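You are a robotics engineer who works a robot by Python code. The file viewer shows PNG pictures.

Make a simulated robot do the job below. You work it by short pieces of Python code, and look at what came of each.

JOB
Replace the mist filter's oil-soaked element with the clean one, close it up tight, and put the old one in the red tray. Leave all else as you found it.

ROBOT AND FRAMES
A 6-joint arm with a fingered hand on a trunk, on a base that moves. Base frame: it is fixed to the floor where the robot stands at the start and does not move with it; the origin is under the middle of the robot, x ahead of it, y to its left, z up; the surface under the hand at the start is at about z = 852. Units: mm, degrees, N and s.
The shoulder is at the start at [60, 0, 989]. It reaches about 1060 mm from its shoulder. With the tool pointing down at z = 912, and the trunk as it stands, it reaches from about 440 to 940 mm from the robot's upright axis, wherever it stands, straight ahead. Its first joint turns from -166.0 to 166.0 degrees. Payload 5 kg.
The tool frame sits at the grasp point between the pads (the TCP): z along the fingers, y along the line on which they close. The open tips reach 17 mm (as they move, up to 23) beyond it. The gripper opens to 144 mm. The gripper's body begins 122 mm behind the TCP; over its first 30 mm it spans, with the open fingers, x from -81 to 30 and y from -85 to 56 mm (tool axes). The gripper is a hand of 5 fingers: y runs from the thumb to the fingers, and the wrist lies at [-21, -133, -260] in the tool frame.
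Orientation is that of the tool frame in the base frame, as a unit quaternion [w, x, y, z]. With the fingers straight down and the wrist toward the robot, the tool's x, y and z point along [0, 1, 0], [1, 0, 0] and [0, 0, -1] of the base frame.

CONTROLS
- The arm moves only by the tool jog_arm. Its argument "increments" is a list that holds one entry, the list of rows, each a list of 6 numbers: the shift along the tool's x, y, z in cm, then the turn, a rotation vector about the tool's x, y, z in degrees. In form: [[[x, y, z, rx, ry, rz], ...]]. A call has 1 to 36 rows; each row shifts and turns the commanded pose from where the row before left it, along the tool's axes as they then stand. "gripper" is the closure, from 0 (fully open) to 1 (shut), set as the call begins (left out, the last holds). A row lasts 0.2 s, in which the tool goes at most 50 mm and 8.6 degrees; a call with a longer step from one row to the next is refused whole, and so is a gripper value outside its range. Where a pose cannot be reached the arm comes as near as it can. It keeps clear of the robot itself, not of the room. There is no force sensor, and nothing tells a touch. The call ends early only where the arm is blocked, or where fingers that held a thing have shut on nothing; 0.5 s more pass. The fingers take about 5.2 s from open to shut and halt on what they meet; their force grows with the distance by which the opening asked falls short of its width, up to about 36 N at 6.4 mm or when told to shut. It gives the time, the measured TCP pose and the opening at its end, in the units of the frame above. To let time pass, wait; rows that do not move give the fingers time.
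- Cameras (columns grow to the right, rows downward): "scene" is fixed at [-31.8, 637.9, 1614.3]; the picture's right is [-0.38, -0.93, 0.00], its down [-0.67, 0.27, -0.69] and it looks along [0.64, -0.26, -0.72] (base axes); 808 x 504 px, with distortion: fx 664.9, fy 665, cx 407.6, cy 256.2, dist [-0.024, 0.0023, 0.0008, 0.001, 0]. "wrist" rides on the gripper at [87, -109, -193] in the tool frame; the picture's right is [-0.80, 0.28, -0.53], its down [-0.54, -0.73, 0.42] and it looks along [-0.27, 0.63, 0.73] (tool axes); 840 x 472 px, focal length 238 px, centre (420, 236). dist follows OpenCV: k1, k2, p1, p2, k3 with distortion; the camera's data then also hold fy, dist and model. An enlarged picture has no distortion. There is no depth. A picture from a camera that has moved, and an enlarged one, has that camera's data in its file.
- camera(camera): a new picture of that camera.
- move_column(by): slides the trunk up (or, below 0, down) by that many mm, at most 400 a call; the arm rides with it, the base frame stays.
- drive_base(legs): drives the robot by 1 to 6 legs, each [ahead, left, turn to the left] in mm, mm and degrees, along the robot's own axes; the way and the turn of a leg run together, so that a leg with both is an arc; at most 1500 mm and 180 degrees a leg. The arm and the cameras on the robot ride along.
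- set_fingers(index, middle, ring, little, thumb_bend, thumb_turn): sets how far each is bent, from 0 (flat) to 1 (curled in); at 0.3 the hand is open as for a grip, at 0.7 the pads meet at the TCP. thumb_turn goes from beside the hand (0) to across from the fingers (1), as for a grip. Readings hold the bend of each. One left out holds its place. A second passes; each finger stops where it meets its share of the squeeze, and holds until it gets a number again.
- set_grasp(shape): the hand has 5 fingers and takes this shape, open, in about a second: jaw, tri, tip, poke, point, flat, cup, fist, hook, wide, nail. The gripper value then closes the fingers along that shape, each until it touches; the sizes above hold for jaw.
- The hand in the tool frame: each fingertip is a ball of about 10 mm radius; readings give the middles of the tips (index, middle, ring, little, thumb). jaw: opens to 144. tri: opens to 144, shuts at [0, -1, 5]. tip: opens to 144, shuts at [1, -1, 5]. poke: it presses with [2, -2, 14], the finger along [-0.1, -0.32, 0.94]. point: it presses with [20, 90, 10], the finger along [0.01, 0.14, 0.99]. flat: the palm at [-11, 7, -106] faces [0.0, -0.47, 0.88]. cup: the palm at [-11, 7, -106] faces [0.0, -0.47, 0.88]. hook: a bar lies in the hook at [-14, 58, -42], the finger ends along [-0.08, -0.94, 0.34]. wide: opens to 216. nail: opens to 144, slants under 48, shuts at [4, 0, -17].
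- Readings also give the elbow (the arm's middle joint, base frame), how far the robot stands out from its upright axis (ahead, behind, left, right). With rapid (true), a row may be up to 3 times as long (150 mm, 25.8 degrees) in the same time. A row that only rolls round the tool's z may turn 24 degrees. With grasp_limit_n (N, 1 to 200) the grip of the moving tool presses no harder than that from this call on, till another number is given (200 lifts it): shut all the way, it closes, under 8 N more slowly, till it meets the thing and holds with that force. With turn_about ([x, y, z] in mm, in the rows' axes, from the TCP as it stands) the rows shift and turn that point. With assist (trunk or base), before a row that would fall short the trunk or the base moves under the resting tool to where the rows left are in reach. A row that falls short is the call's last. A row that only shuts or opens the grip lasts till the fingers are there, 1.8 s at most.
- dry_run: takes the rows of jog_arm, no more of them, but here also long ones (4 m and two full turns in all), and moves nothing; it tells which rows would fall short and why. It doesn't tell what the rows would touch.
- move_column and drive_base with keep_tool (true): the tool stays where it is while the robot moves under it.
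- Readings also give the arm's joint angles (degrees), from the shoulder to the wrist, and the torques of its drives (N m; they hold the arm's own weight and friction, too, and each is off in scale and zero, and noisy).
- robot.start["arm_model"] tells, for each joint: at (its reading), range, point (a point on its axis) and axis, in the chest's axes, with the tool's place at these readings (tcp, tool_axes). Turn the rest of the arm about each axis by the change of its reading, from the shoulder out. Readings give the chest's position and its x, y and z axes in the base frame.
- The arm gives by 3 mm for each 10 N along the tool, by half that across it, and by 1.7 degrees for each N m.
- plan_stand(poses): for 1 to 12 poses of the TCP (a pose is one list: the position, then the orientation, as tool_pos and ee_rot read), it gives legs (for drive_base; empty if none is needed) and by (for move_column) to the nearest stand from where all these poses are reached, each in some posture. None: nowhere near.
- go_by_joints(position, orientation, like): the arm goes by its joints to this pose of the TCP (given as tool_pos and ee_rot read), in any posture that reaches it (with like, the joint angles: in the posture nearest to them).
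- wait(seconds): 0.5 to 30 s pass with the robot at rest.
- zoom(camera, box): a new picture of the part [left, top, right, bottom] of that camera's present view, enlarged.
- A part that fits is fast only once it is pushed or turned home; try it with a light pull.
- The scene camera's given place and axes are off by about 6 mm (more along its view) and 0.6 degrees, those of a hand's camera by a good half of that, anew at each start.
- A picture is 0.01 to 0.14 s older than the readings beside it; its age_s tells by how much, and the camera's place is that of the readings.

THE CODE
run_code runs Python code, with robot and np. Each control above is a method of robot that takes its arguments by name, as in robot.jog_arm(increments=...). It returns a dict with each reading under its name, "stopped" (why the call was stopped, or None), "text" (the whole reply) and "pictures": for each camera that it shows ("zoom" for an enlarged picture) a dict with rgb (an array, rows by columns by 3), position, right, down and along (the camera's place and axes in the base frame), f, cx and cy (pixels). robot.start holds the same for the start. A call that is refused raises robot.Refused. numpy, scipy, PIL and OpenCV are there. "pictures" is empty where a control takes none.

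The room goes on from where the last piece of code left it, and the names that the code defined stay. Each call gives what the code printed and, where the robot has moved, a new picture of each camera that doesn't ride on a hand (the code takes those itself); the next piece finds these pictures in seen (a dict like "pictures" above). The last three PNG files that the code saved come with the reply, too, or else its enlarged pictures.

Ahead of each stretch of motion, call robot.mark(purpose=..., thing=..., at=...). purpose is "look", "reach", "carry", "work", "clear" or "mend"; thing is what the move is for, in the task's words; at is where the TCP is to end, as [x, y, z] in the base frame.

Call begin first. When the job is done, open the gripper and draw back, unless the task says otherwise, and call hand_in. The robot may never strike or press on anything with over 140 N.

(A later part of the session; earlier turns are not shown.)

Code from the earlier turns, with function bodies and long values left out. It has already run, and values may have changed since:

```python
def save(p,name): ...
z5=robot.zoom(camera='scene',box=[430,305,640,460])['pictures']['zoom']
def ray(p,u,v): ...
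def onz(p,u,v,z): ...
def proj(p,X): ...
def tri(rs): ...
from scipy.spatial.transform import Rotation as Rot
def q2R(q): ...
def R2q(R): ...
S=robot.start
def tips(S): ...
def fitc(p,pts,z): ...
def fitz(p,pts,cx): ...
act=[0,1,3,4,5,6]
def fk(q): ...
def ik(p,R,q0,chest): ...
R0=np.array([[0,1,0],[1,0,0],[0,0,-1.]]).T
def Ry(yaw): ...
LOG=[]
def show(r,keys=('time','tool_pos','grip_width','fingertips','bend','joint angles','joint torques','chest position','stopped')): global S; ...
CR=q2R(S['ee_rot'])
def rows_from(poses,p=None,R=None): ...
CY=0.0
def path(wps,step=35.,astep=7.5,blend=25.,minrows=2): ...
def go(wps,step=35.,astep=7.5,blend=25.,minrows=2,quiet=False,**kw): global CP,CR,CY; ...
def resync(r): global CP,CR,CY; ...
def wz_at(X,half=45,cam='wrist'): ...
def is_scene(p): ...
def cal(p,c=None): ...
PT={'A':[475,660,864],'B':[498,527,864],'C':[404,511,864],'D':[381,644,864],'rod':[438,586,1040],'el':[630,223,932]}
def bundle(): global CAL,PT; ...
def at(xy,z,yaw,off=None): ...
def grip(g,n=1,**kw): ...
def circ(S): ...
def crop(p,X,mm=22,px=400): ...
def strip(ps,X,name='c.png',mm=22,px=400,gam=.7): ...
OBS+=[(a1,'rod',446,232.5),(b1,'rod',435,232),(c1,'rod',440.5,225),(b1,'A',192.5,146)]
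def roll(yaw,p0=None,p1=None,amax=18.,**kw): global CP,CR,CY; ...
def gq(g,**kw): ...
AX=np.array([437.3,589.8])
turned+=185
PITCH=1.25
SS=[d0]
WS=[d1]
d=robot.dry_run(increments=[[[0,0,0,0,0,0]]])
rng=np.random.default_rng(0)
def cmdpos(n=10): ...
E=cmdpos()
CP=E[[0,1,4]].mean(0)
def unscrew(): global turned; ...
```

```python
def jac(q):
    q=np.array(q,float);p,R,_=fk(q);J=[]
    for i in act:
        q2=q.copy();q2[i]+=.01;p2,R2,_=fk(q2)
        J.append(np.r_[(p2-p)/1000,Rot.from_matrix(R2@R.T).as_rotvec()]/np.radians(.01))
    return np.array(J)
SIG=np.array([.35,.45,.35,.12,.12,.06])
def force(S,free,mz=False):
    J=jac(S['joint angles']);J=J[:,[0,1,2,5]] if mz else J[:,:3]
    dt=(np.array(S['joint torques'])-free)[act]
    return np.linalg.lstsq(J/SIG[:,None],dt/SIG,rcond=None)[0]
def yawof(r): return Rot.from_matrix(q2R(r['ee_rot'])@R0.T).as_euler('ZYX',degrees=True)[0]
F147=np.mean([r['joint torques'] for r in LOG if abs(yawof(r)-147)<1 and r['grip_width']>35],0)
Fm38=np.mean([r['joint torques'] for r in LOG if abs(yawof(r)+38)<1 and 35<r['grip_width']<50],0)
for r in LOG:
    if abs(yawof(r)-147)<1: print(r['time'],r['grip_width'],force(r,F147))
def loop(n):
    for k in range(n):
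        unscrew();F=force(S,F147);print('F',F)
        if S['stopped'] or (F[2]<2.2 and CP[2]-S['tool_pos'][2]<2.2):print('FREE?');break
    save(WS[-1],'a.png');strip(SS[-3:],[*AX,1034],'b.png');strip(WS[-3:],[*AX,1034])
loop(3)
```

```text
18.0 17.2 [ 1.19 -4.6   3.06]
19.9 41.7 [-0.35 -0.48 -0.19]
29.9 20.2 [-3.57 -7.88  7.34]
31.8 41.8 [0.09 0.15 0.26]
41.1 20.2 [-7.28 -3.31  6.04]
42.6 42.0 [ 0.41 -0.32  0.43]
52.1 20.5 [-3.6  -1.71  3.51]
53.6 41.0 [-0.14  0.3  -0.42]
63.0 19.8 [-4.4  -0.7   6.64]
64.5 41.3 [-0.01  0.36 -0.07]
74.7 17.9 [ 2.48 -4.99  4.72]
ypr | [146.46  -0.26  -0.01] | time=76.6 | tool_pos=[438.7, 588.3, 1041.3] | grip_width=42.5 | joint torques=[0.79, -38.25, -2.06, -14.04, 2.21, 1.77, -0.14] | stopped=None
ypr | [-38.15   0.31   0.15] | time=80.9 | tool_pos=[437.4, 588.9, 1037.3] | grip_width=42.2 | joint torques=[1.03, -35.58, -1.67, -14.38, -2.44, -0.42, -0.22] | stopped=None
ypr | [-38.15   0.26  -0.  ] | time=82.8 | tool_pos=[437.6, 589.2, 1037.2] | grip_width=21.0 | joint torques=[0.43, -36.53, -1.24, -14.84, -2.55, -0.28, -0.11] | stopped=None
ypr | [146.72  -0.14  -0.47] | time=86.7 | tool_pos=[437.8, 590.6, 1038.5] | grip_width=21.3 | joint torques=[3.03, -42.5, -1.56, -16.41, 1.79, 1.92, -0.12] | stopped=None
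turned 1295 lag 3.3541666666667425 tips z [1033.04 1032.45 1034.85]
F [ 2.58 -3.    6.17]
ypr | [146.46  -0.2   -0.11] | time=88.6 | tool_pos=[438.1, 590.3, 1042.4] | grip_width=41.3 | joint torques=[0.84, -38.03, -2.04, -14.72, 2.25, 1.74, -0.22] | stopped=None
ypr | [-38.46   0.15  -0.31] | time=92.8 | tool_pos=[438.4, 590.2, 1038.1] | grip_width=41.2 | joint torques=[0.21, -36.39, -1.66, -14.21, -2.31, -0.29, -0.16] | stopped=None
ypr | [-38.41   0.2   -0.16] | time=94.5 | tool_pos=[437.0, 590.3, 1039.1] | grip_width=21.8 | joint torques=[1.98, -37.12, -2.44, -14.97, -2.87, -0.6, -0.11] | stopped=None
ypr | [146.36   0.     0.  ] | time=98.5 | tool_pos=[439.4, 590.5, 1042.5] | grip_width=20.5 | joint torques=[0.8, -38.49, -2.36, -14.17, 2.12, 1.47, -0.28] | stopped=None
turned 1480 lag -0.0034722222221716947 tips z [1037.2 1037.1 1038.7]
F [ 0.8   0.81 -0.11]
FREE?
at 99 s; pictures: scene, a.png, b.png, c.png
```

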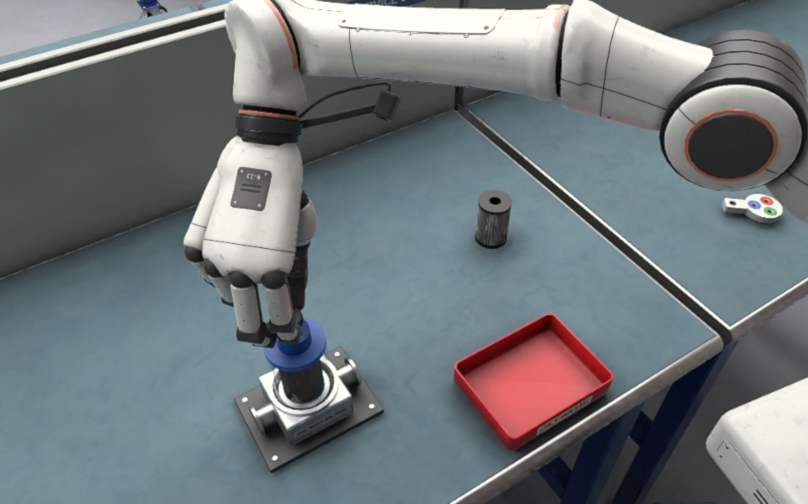

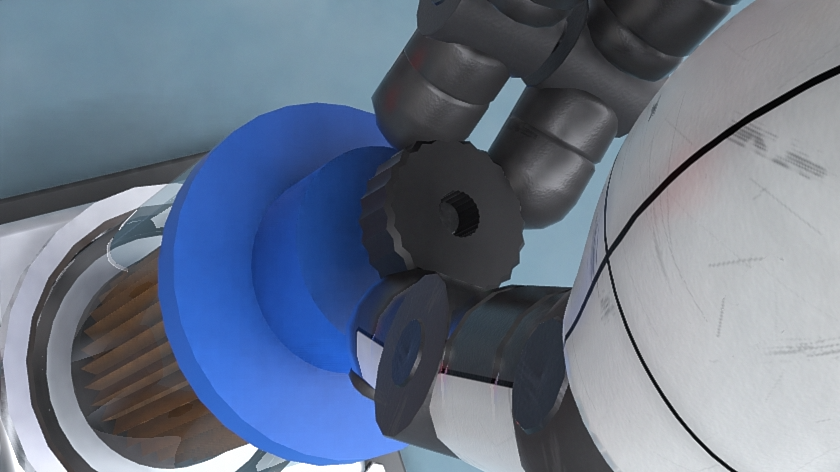

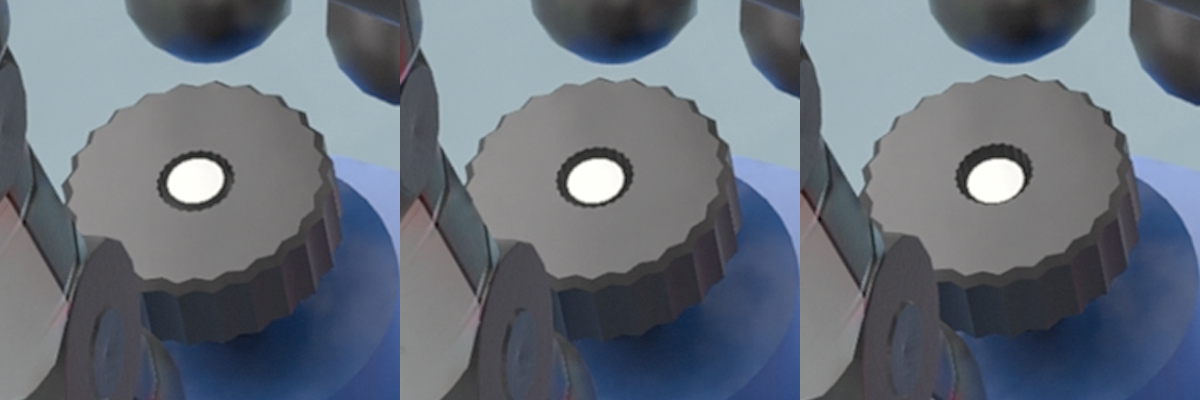

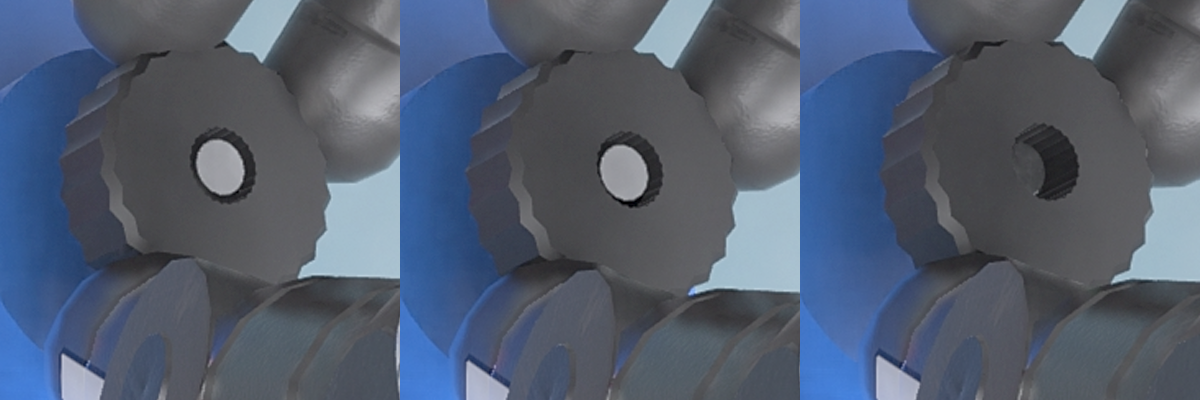

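```python
def sync(n=16,verbose=True):
    """read the commanded pose back from dry runs (nothing moves)"""
    global CP,CR
    A=[];B=[]
    for k in range(n):
        dl=rng.uniform(-1,1,3)*(60 if k%2 else 3)
        d=robot.dry_run(increments=[[[*map(float,dl/10),0,0,0]]])
        T=d.get('fingertips at the last pose, as now bent (base frame)')
        if T is None or 'every row is in reach' not in d['text']:continue
        A+=list(np.array(S['fingertips'])+dl);B+=list(np.array(T))
    A=np.array(A);B=np.array(B);R,rs=Rot.align_vectors(B-B.mean(0),A-A.mean(0));R=R.as_matrix()
    p=B.mean(0)-R@A.mean(0)
    if verbose:print('sync d',p-CP,np.degrees(Rot.from_matrix(R@CR.T).as_rotvec()),'rms',round(rs/len(A)**.5,2))
    CP=p;CR=R
sync(40)
CH=np.array(S['chest position'])
def simpath(wps):
    q=np.array(S['joint angles']);Q=path(wps,40,8)
    out=[]
    for x in Q:
        q,e=ik(x[:3],Ry(x[3]),q,CH);out.append([*q,e])
    out=np.array(out);print('end',out[-1].round(0),'max step',np.abs(np.diff(out,axis=0)).max(0).round(0),'min j6',out[:,5].min().round(0),'err',out[:,7].max().round(1))
for p,y in [((500,410,870),90),((500,410,870),105),((580,480,965),90),((362,300,925),90),((629,227,920),90),((629,227,920),70),((437,590,1165),90)]:
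    print(p,y,end=' ');simpath([((437,590,1075),140),(p,y)])
print(circ(S))
```

```text
sync d [ 0.06 -0.09  0.03] [-0.05  0.08 -0.17] rms 0.77
(500, 410, 870) 90 end [ -31.   37.    0.  103.   51.   42. -120.    0.] max step [ 2.  6.  0. 14.  7. 12.  6.  0.] min j6 42.0 err 0.0
(500, 410, 870) 105 end [ -30.   41.    0.   96.   39.   54. -128.    0.] max step [ 2.  5.  0. 12.  5. 10.  6.  0.] min j6 54.0 err 0.0
(580, 480, 965) 90 end [-33.  42.   0.  78.  29.  55. -99.   0.] max step [2. 4. 0. 7. 4. 8. 6. 0.] min j6 55.0 err 0.0
(362, 300, 925) 90 end [ -27.    9.    0.  136.   56.   41. -130.    0.] max step [ 3.  9.  0. 17.  6. 12.  6.  0.] min j6 41.0 err 0.0
(629, 227, 920) 90 end [  -9.   39.    0.   90.   29.   64. -128.    0.] max step [ 3.  5.  0. 10.  4.  7.  5.  0.] min j6 64.0 err 0.0
(629, 227, 920) 70 end [ -10.   33.    0.  100.   42.   47. -113.    0.] max step [ 3.  6.  0. 12.  5.  9.  6.  0.] min j6 47.0 err 0.0
(437, 590, 1165) 90 end [-49.  27.   0.  73.  12.  64. -70.   0.] max step [1. 5. 0. 6. 4. 7. 9. 0.] min j6 64.0 err 0.0
[439.17 590.69  22.  ]
at 99 s; pictures: scene
```

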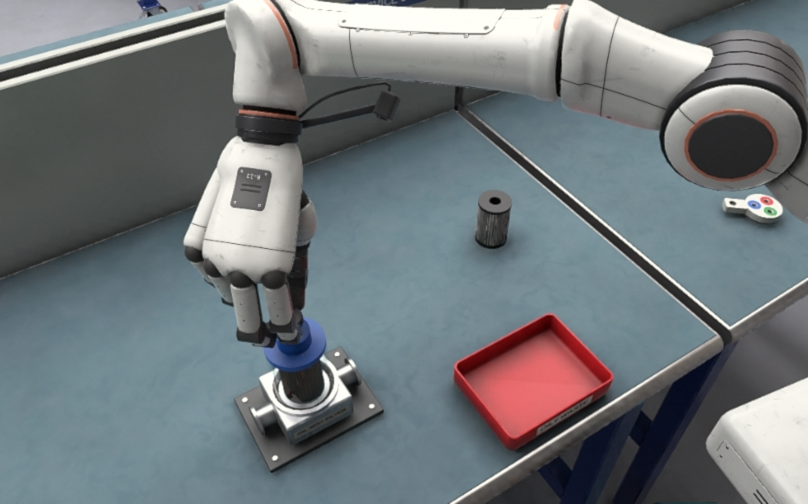

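```python
NUTP=np.array([505.,405.])
robot.mark(purpose='carry',thing='knurled nut (to the bench)',at=[*NUTP,870])
go([((*CP[:2],1066),147)],step=8,quiet=True);F=force(S,F147);print(F)
e0,_=wz_at([*AX,1050],42);save(e0,'c.png')
assert not S['stopped'] and S['grip_width']>15 and F[2]<3
go([((*CP[:2],1075),145),((*NUTP,1030),100),((*NUTP,885),90)],step=35,blend=70)
e1,_=wz_at([*NUTP,880],42);save(e1,'a.png')
e2,_=wz_at([*NUTP,880],42,'scene');save(e2,'b.png')
```

```text
ypr | [146.87  -0.05  -0.16] | time=99.9 | tool_pos=[438.4, 590.8, 1065.2] | grip_width=20.5 | joint torques=[0.84, -38.54, -1.98, -14.72, 2.16, 1.78, -0.15] | stopped=None
[ 0.21 -0.17  0.87]
ypr | [89.66 -0.   -0.23] | time=103.4 | tool_pos=[505.5, 405.9, 885.1] | grip_width=20.6 | fingertips=[[11.4, 19.1, 5.3], [-13.6, 17.7, 5.9], [-35.7, -6.7, -93.7], [-52.9, -6.9, -99.6], [-0.9, -21.9, 3.4]] | bend=[0.65, 0.65, 1.0, 1.0, 0.63, 1.0] | joint angles=[-30.3, 34.9, 0.0, 103.3, 48.5, 42.9, -118.4] | joint torques=[0.6, -28.83, -1.92, -12.8, 1.28, 1.23, -0.16] | chest position=[0.5, 1.3, 1157.7] | stopped=None
at 103 s; pictures: scene, c.png, a.png, b.png
```

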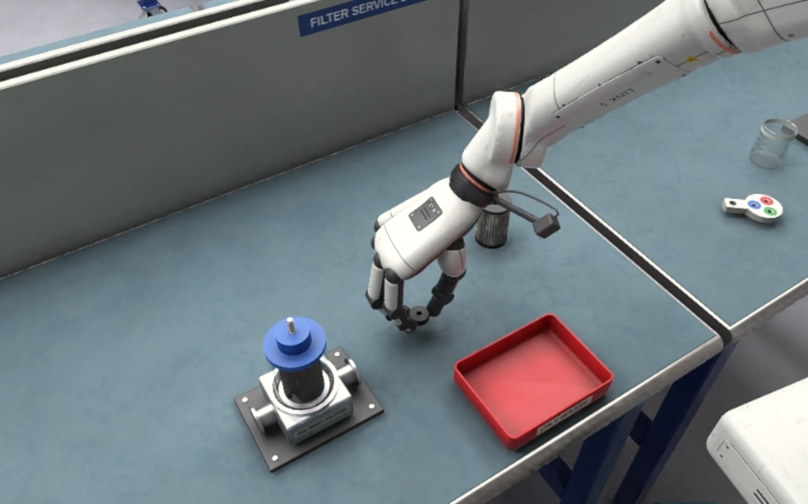

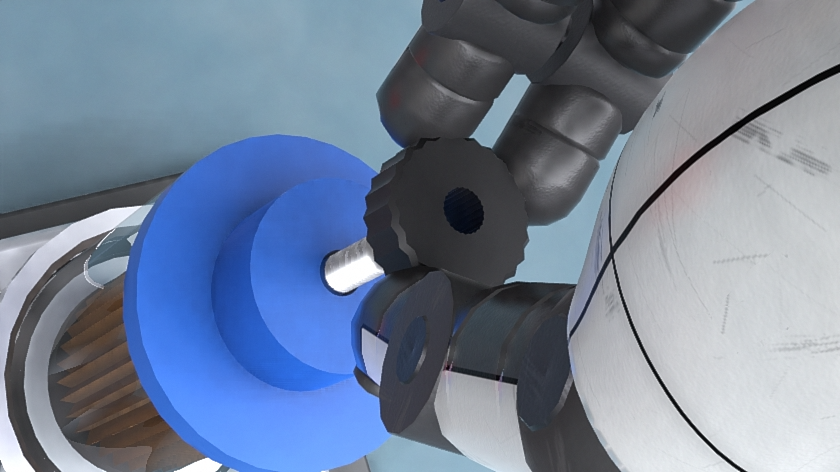

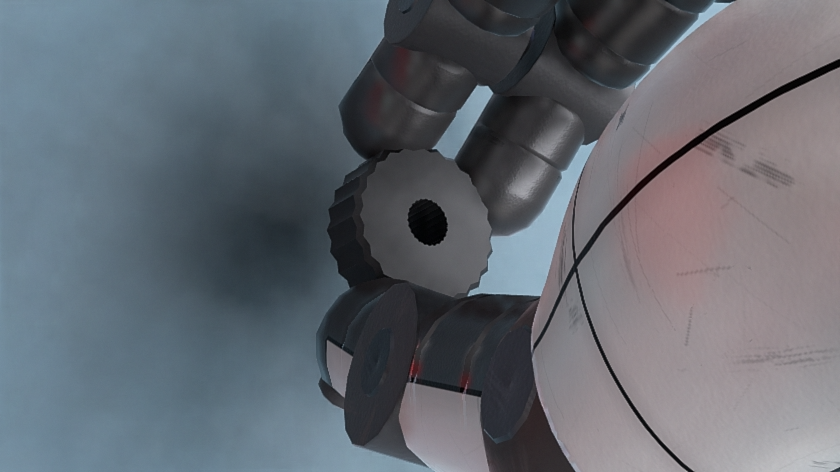

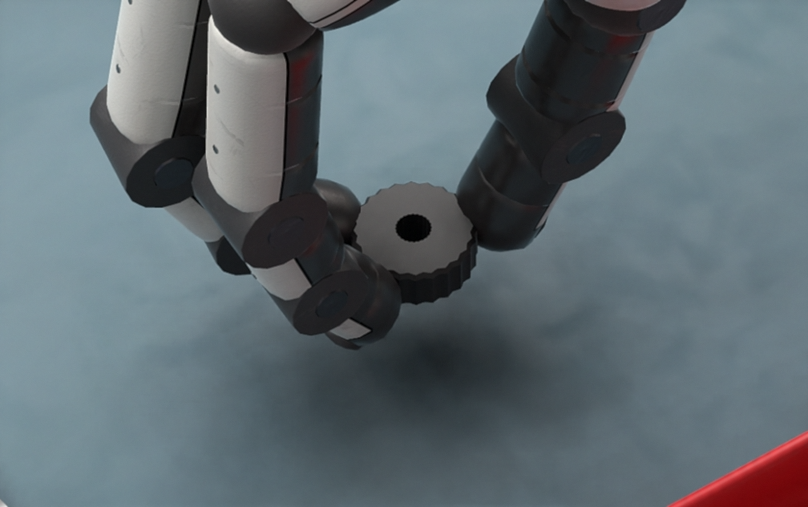

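```python
def intool(X,S): return q2R(S['ee_rot']).T@(np.array(X)-S['tool_pos'])
X,e=tri([ray(cal(e1),427.5,221.5),ray(cal(e2),413.5,228)]);print(X,e,intool(X,S))
fr=np.array(S['joint torques'])
go([((*NUTP,869.5),90)],step=8,quiet=True);print(force(S,fr))
e3,_=wz_at([*NUTP,865],42);save(e3,'a.png')
e4,_=wz_at([*NUTP,865],42,'scene');save(e4,'b.png')
e5,_=wz_at([*AX,1010],42,'scene');save(e5,'c.png')
```

```text
[502.63 406.15 886.16] [np.float64(0.28843765452544184), np.float64(0.2884376545255496)] [ 2.87  0.24 -1.07]
ypr | [89.77 -0.12 -0.23] | time=104.7 | tool_pos=[504.1, 404.3, 870.3] | grip_width=20.6 | joint torques=[0.09, -28.81, -1.7, -10.97, 1.21, 1.05, -0.21] | stopped=None
[-0.62 -0.4  -1.45]
at 105 s; pictures: scene, a.png, b.png, c.png
```

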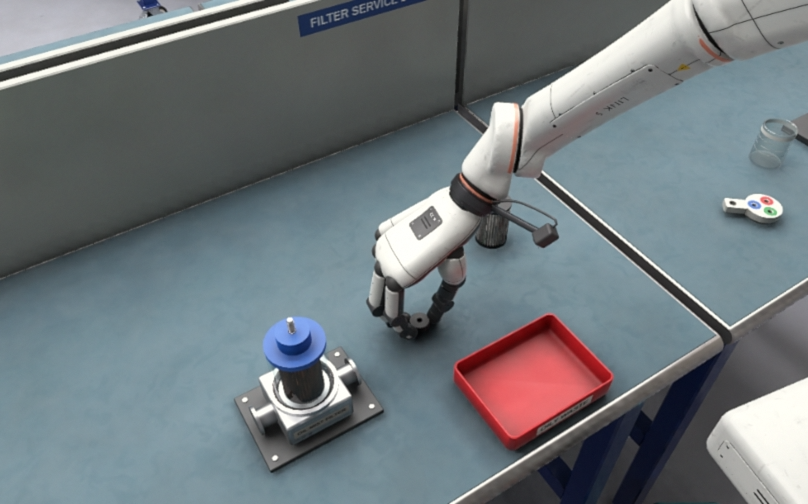

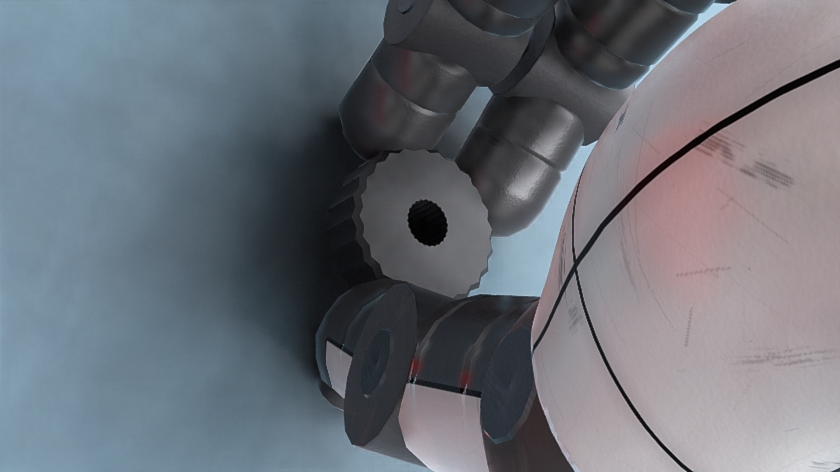

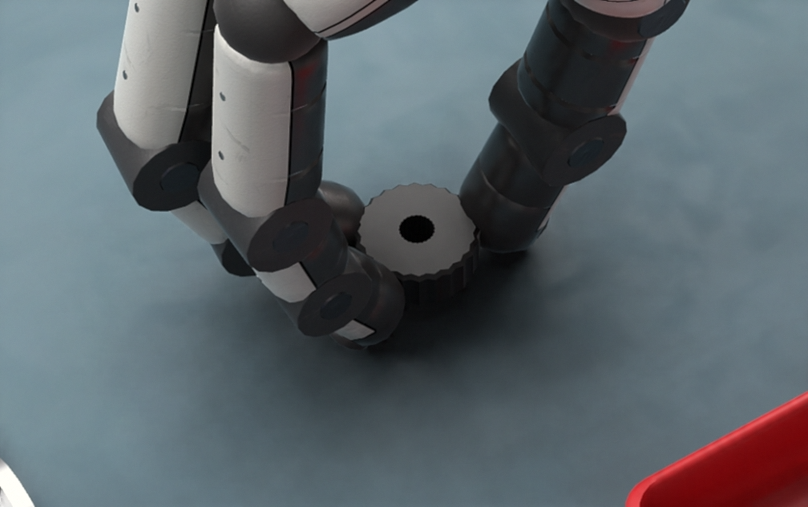

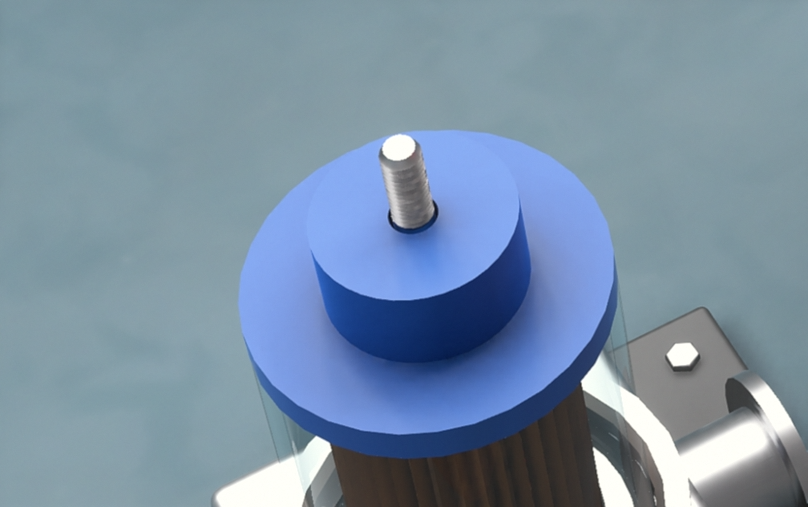

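```python
go([((*NUTP,868.3),90)],step=8,minrows=1,quiet=True);print(force(S,fr))
NUTS=S
robot.mark(purpose='clear',thing='knurled nut',at=[*NUTP,900])
gq(0.7)
n0,_=wz_at([*NUTP,865],42);save(n0,'c.png')
robot.mark(purpose='reach',thing='filter bowl with its blue cap',at=[*AX,1016])
go([((*NUTP,960),90),((480,470,1075),90),((*AX,1075),90),((*AX,1016),90)],step=35,blend=45,gripper=0.6)
f1,_=wz_at([*AX,1010],42);save(f1,'a.png')
f2,_=wz_at([*AX,1010],42,'scene');save(f2,'b.png');print(tips(S)-[*AX,0])
```

```text
ypr | [89.77 -0.12 -0.23] | time=105.1 | tool_pos=[504.3, 404.4, 869.9] | grip_width=20.6 | joint torques=[0.52, -26.68, -1.78, -11.15, 1.06, 0.7, -0.28] | stopped=None
[ 0.64  0.49 -4.78]
ypr | [89.66 -0.12 -0.23] | time=106.6 | tool_pos=[504.1, 405.5, 869.8] | grip_width=49.5 | joint torques=[-0.87, -27.56, -1.92, -11.63, 0.87, 1.07, -0.18] | stopped=None
ypr | [89.77 -0.   -0.23] | time=110.4 | tool_pos=[438.0, 591.2, 1014.4] | grip_width=54.8 | fingertips=[[11.7, 38.9, 5.3], [-13.1, 39.1, 4.6], [-34.3, -10.1, -80.0], [-51.2, -11.1, -88.1], [-0.1, -39.7, 5.0]] | bend=[0.54, 0.54, 0.95, 0.96, 0.55, 1.0] | joint angles=[-48.9, 32.5, 0.0, 85.4, 26.8, 45.4, -78.2] | joint torques=[1.86, -32.94, -1.85, -15.7, 1.32, -0.26, -0.16] | chest position=[2.5, 2.2, 1157.8] | stopped=None
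[[ -10.82   40.35 1009.05]
 [  13.97   40.45 1009.85]
 [  34.64   -8.84 1094.54]
 [  51.5    -9.9  1102.7 ]
 [   0.66  -38.3  1009.4 ]]
at 110 s; pictures: scene, c.png, a.png, b.png
```

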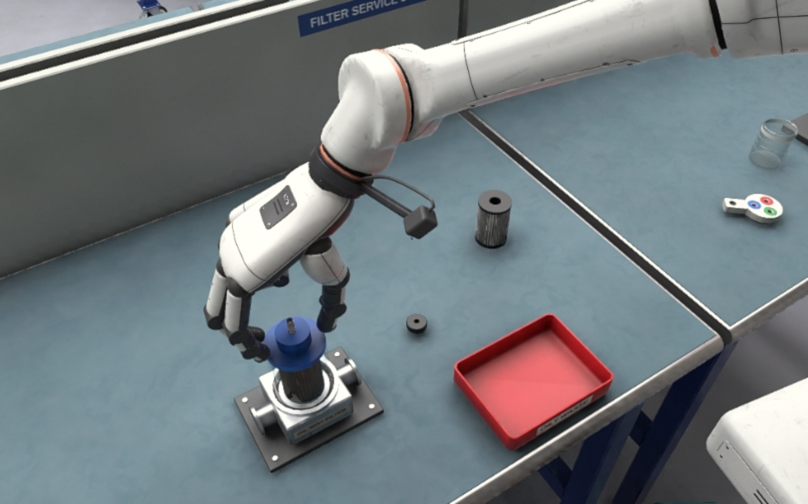

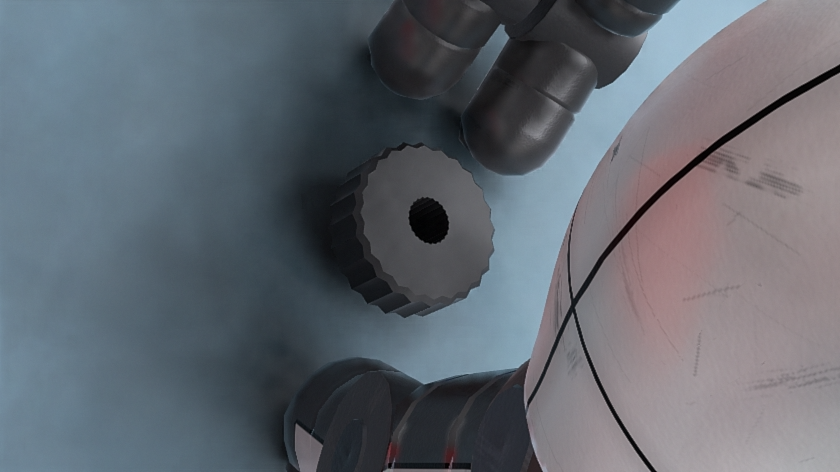

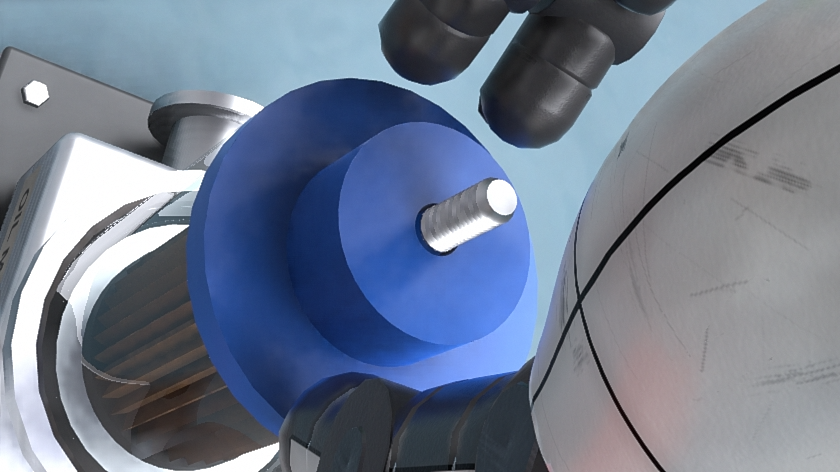

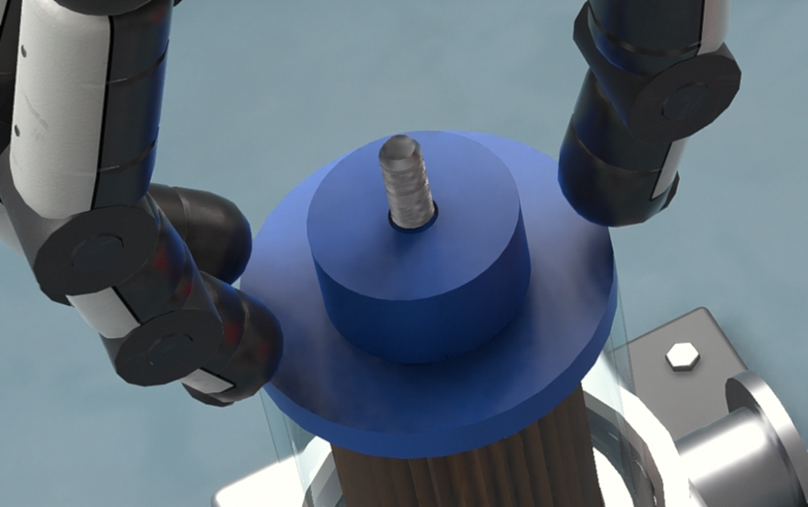

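```python
print(onz(cal(f1),502.5,197.5,1038))
OBS+=[(f1,'rod',502.5,197.5),(f1,'D',35,93)]
def shift_grip(dp,g,**kw):
    global CP,CR
    p=CP+np.array(dp);r=robot.jog_arm(increments=[rows_from([(p,Ry(CY))])+[[0]*6]],gripper=g,**kw);CP=p;CR=Ry(CY);show(r);return r
F90=np.array(S['joint torques'])
shift_grip([-0.7,-0.7,0.5],1.0,grasp_limit_n=22)
print(circ(S))
g1,_=wz_at([*AX,1010],42);save(g1,'a.png')
g2,_=wz_at([*AX,1010],42,'scene');save(g2,'b.png')
```

```text
[ 436.34  589.63 1038.  ]
ypr | [89.66 -0.   -0.23] | time=111.3 | tool_pos=[437.2, 589.1, 1016.6] | grip_width=34.8 | fingertips=[[11.4, 28.7, 6.6], [-12.7, 27.3, 6.4], [-34.3, -10.1, -80.0], [-51.2, -11.1, -88.1], [-0.4, -28.1, 5.4]] | bend=[0.6, 0.6, 0.95, 0.96, 0.61, 1.0] | joint angles=[-48.8, 32.3, 0.0, 85.5, 26.8, 45.4, -78.4] | joint torques=[0.87, -31.95, -1.56, -15.21, 1.26, -0.14, -0.18] | chest position=[2.5, 2.1, 1157.9] | stopped=None
[436.33 590.36  29.38]
at 111 s; pictures: scene, a.png, b.png
```

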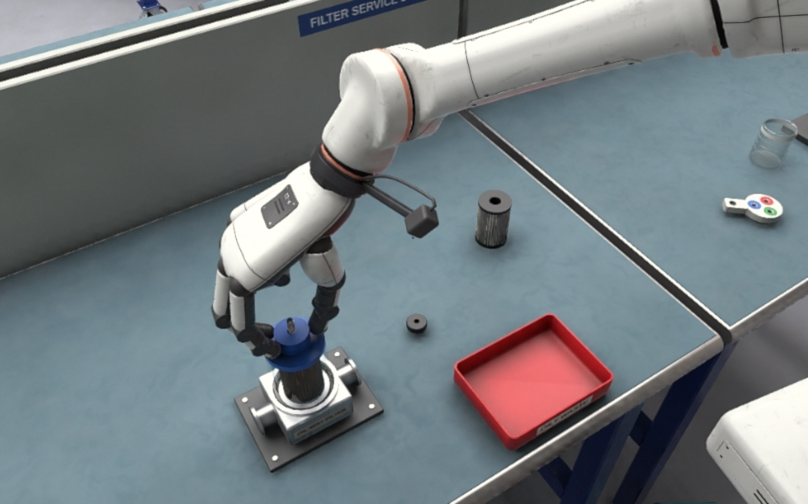

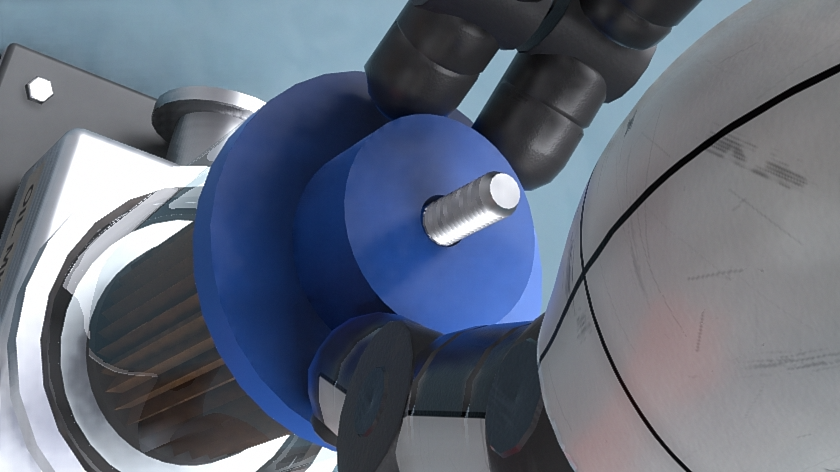

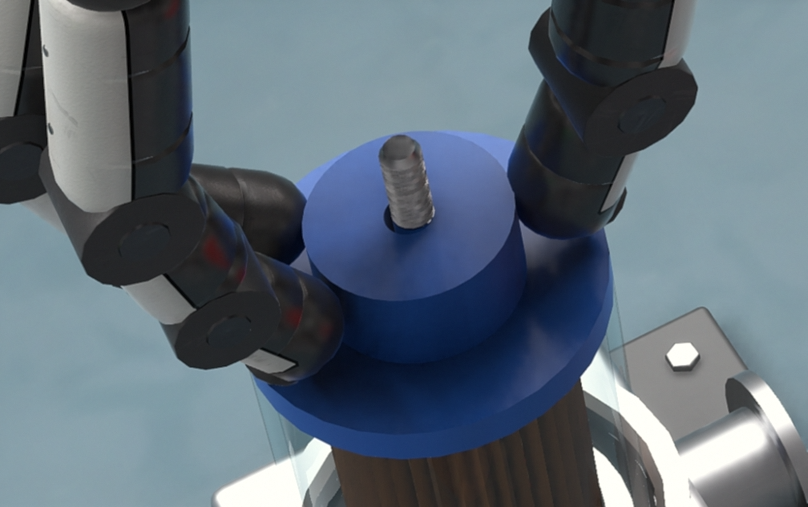

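```python
gq(1.0);print(circ(S),S['fingertips'])
BG=S;BGP=CP.copy()
g1,_=wz_at([*AX,1010],42)
BOWLP=np.array([585.,485.])
robot.mark(purpose='carry',thing='filter bowl (to the bench)',at=[*BOWLP,966])
go([((*CP[:2],1066),90)],step=12);print(force(S,F90),circ(S))
h1,_=wz_at([*AX,1020],60);save(h1,'a.png')
h2,_=wz_at([*AX,985],70,'scene');save(h2,'b.png')
```

```text
ypr | [89.66 -0.   -0.23] | time=112.0 | tool_pos=[437.0, 588.8, 1016.3] | grip_width=31.7 | joint torques=[0.15, -32.22, -1.77, -17.23, 1.38, -0.25, -0.16] | stopped=None
[438.04 589.91  27.72] [[11.6, 25.8, 5.8], [-12.8, 26.2, 5.1], [-34.9, -10.8, -82.2], [-51.1, -10.9, -91.2], [-0.6, -26.6, 4.1]]
ypr | [89.77 -0.   -0.23] | time=113.9 | tool_pos=[436.3, 588.0, 1065.4] | grip_width=31.3 | fingertips=[[11.5, 24.8, 5.0], [-12.8, 26.2, 5.1], [-35.5, -5.7, -92.3], [-51.9, -7.9, -100.3], [0.1, -24.8, 3.6]] | bend=[0.62, 0.62, 1.0, 1.0, 0.62, 1.0] | joint angles=[-48.8, 29.3, 0.0, 83.0, 21.5, 50.7, -74.8] | joint torques=[1.21, -32.84, -1.73, -16.97, 1.39, -0.21, -0.14] | chest position=[2.5, 2.2, 1157.8] | stopped=None
[-0.07  1.01  0.52] [438.34 589.79  26.68]
at 114 s; pictures: scene, a.png, b.png
```

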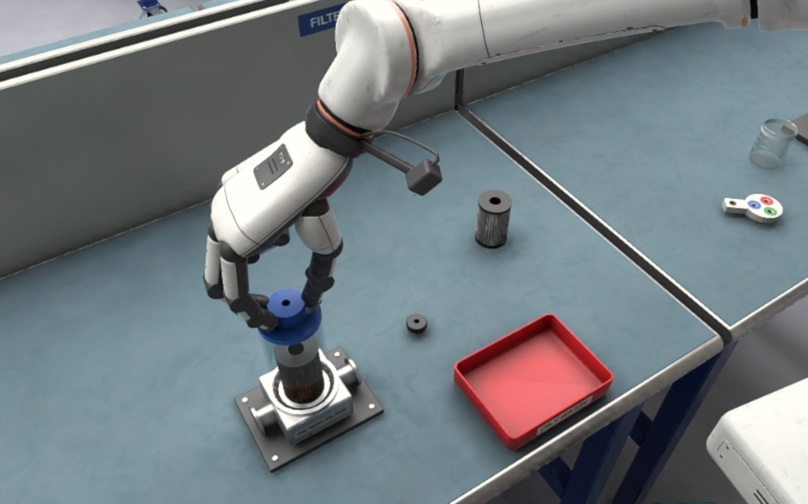

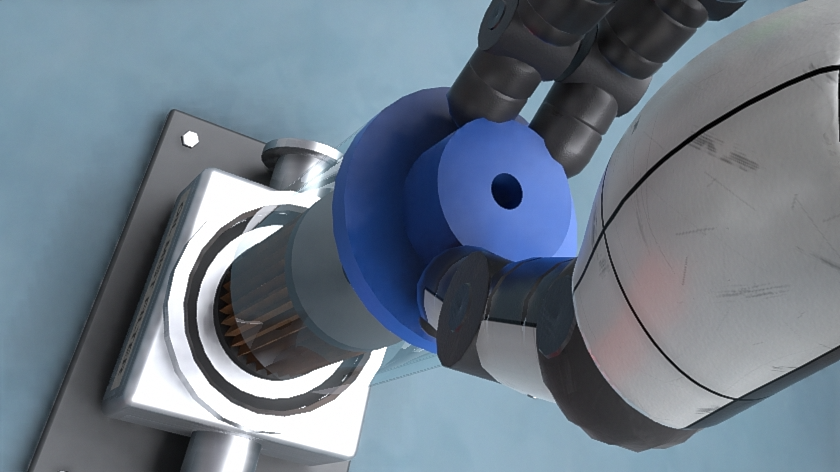

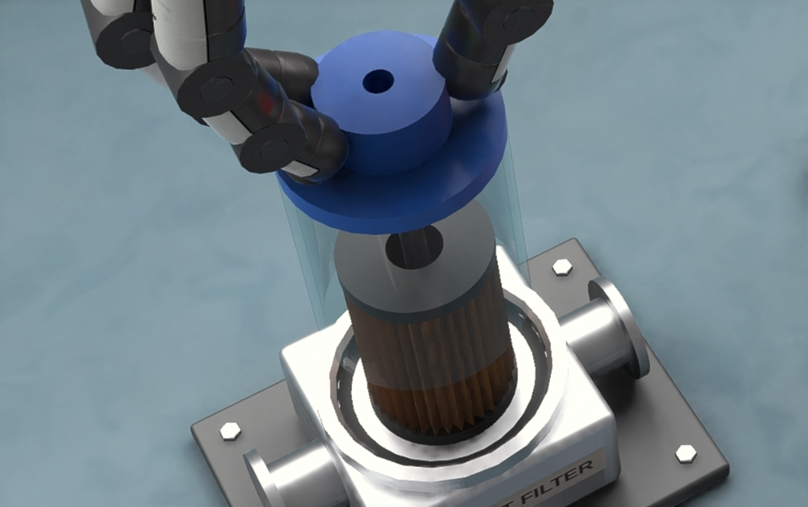

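```python
print('rim',fitz(cal(h2),[(322,325),(365,377),(425,391),(490,370),(526,300),(524,262)],PT['rod'][0]))
print('old top',fitz(cal(h2),[(335,255),(352,293),(415,313),(475,290),(496,245)],PT['rod'][0]))
go([((*CP[:2],1190),90),((*BOWLP,1180),90),((*BOWLP,980),90)],step=30,blend=28,quiet=True);print(circ(S))
i1,_=wz_at([*BOWLP,930],60);save(i1,'a.png')
i2,_=wz_at([*BOWLP,920],60,'scene');save(i2,'b.png')
i3,_=wz_at([*AX,965],65,'scene');save(i3,'c.png')
```

```text
rim (np.float64(951.8463033784345), (array([436.65, 589.77,  34.48]), np.float64(1.335500194494152)))
old top (np.float64(983.0466965172386), (array([436.65, 589.14,  26.07]), np.float64(0.6196045103776981)))
ypr | [89.77 -0.   -0.11] | time=118.0 | tool_pos=[586.2, 483.8, 979.6] | grip_width=31.3 | joint torques=[1.04, -36.13, -2.13, -14.97, 1.83, 0.47, -0.16] | stopped=None
[588.23 485.59  26.68]
at 118 s; pictures: scene, a.png, b.png, c.png
```

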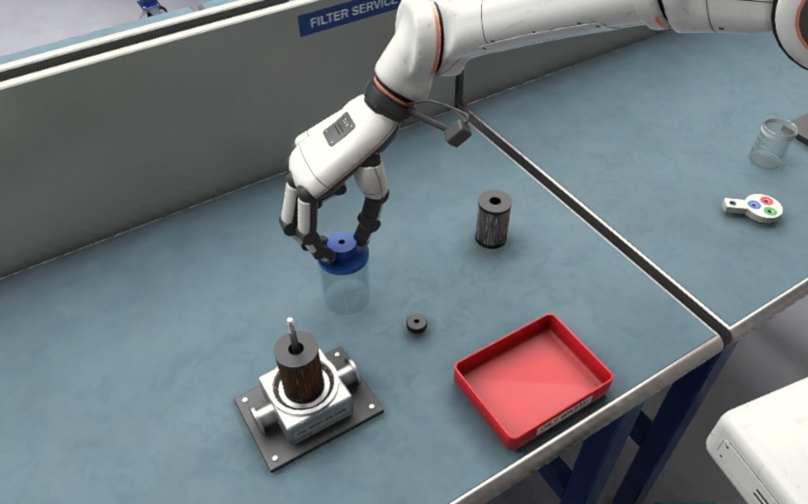

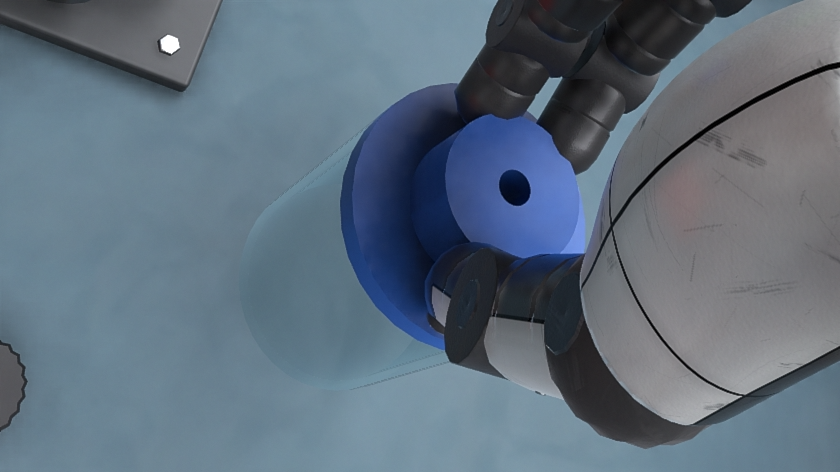

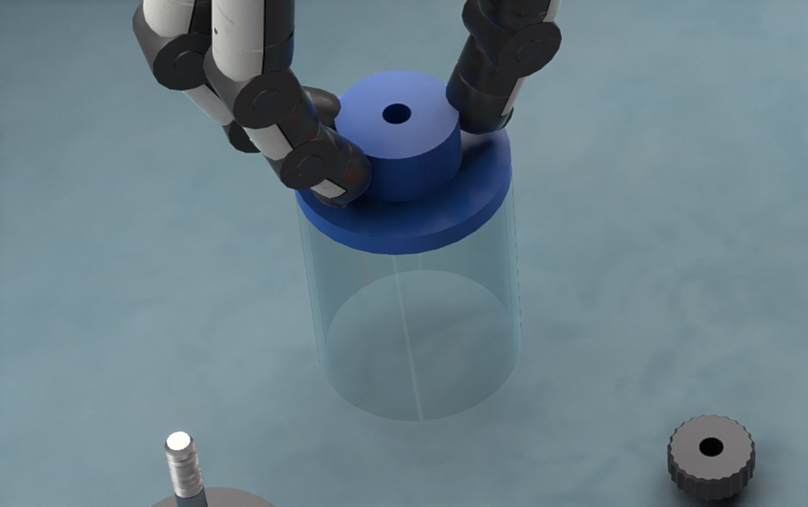

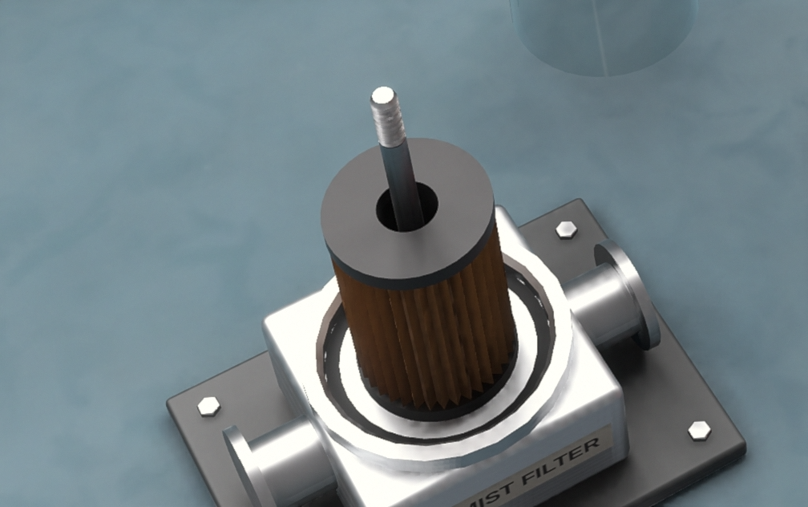

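```python
X,e=tri([ray(cal(i1),514.5,187.5),ray(cal(i2),396.5,113.5)]);print(X,e,intool(X,S))
Xh,e=tri([ray(cal(h1),506.5,191),ray(cal(h2),377.5,81)]);print(Xh,e,intool(Xh,h1['S']))
print('rim',fitz(cal(i2),[(318,352),(345,398),(420,421),(495,397),(522,345),(420,269),(350,291),(490,288)],X[0]))
OBS+=[(i1,'B',168.5,44.5)]
fr=np.array(S['joint torques'])
go([((*BOWLP,965.7),90)],step=7,quiet=True);print(force(S,fr))
j2,_=wz_at([*BOWLP,920],60,'scene');save(j2,'b.png')
```

```text
[584.19 485.83 982.81] [np.float64(0.30206137158913626), np.float64(0.30206137158888124)] [ 2.01  2.02 -3.22]
[ 435.91  590.26 1068.59] [np.float64(0.023408526041378743), np.float64(0.023408526041453447)] [ 0.39  2.26 -3.2 ]
rim (np.float64(869.0864138141236), (array([584.19, 486.41,  35.36]), np.float64(1.0523046537457645)))
ypr | [89.77 -0.12 -0.23] | time=119.3 | tool_pos=[585.3, 482.7, 966.3] | grip_width=31.7 | joint torques=[0.9, -34.43, -1.46, -14.79, 1.56, 0.49, -0.2] | stopped=None
[ 0.02  0.12 -1.83]
at 119 s; pictures: scene, b.png
```

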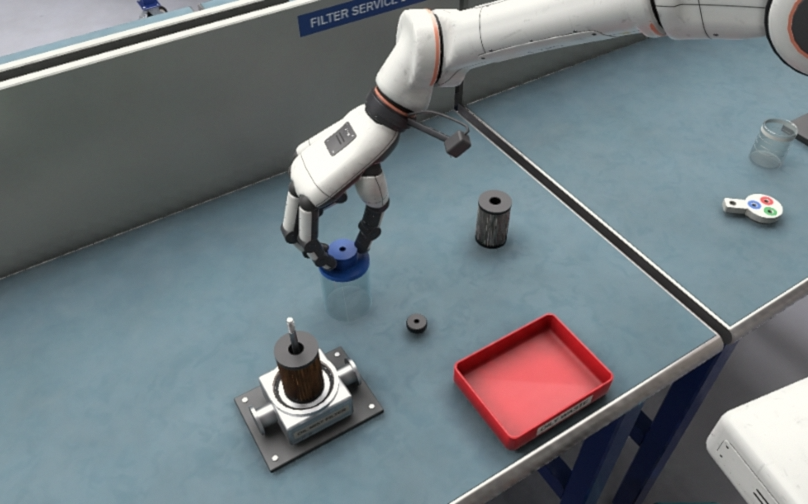

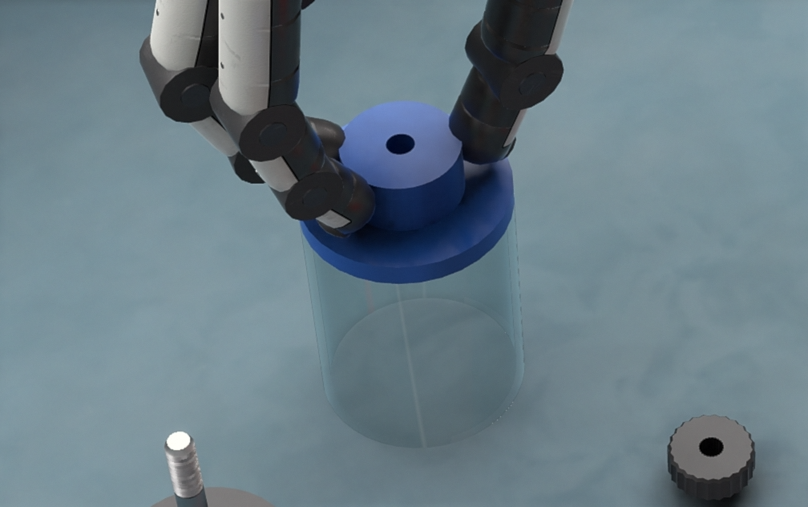

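```python
go([((*BOWLP,963.7),90)],step=7,minrows=1,quiet=True);print(force(S,fr))
j3,_=wz_at([*BOWLP,920],60,'scene')
strip([j2,j3],[584,485,968],'a.png')
print('old top',fitz(cal(i3),[(321,212),(340,257),(410,279),(475,250),(495,205),(408,139),(345,162),(470,160)],PT['rod'][0]))
print('old hole',fitz(cal(i3),[(376,208),(408,232),(438,204),(425,185)],PT['rod'][0]))
print('old bot',fitz(cal(i3),[(360,380),(390,412),(435,421),(490,400),(518,352)],PT['rod'][0]))
print('tray',[onz(cal(z5),*q,888) for q in [(145,193),(453,29),(655,233),(329,431)]])
```

```text
ypr | [89.66 -0.12 -0.23] | time=120.1 | tool_pos=[585.0, 482.9, 966.1] | grip_width=31.7 | joint torques=[0.56, -32.61, -2.46, -13.35, 1.32, 0.53, -0.25] | stopped=None
[-0.47  0.21 -4.53]
old top (np.float64(983.4013013403974), (array([436.65, 589.82,  25.98]), np.float64(1.2939065212296335)))
old hole (np.float64(983.8543082486099), (array([436.65, 589.84,   9.28]), np.float64(0.025062516335834673)))
old bot (np.float64(904.9345392057825), (array([436.65, 589.9 ,  26.1 ]), np.float64(0.11090572630176254)))
tray [array([404.57, 395.02, 888.  ]), array([431.17, 237.39, 888.  ]), array([311.27, 216.03, 888.  ]), array([283.63, 376.27, 888.  ])]
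at 120 s; pictures: scene, a.png
```

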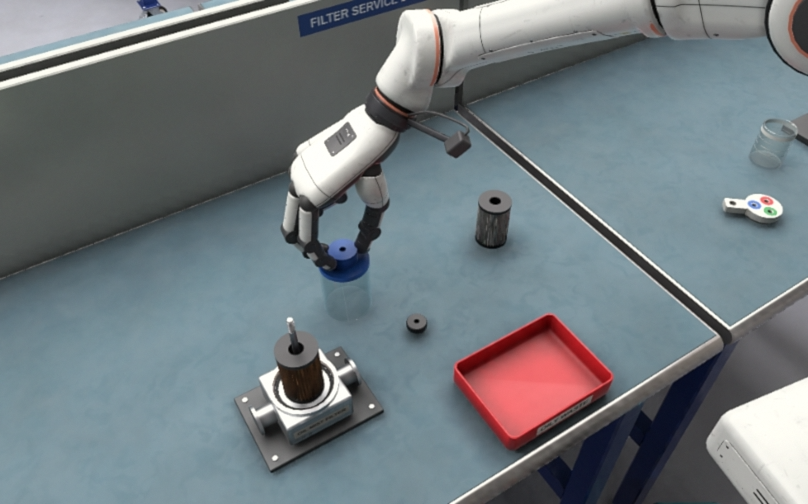

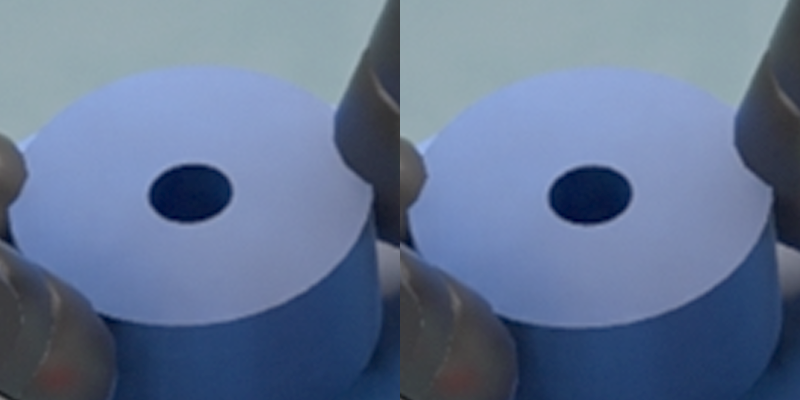

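```python
BOWLS=S
robot.mark(purpose='clear',thing='filter bowl',at=[*BOWLP,1010])
gq(0.6)
k0,_=wz_at([*BOWLP,930],60)
robot.mark(purpose='reach',thing='oil-soaked element',at=[436.8,589,979])
EP=np.array([436.8,589.0])
go([((*BOWLP,1070),90),((*EP,1070),90),((*EP,979),90)],step=32,blend=45,gripper=0.5)
k1,_=wz_at([*AX,985],50);save(k1,'a.png')
k2,_=wz_at([*AX,975],60,'scene');save(k2,'b.png');print(tips(S)-[*AX,0])
```

```text
ypr | [89.77 -0.   -0.23] | time=121.8 | tool_pos=[586.0, 483.9, 963.4] | grip_width=58.6 | joint torques=[0.53, -34.98, -2.29, -14.86, 1.62, 0.49, -0.14] | stopped=None
ypr | [89.77 -0.   -0.11] | time=124.8 | tool_pos=[436.2, 588.8, 979.3] | grip_width=69.7 | fingertips=[[13.2, 46.3, 6.4], [-12.6, 45.2, 5.3], [-34.7, -10.2, -78.4], [-51.2, -10.3, -88.1], [-0.1, -46.9, 4.5]] | bend=[0.5, 0.5, 0.95, 0.96, 0.52, 1.0] | joint angles=[-48.8, 34.8, 0.0, 87.3, 31.5, 41.7, -81.8] | joint torques=[0.64, -32.58, -1.68, -15.01, 1.27, -0.11, -0.21] | chest position=[2.1, 2.1, 1156.9] | stopped=None
[[ -14.1    45.35  972.87]
 [  11.69   44.15  974.03]
 [  33.4   -11.34 1057.77]
 [  49.88  -11.5  1067.5 ]
 [  -1.18  -47.9   974.8 ]]
at 125 s; pictures: scene, a.png, b.png
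```

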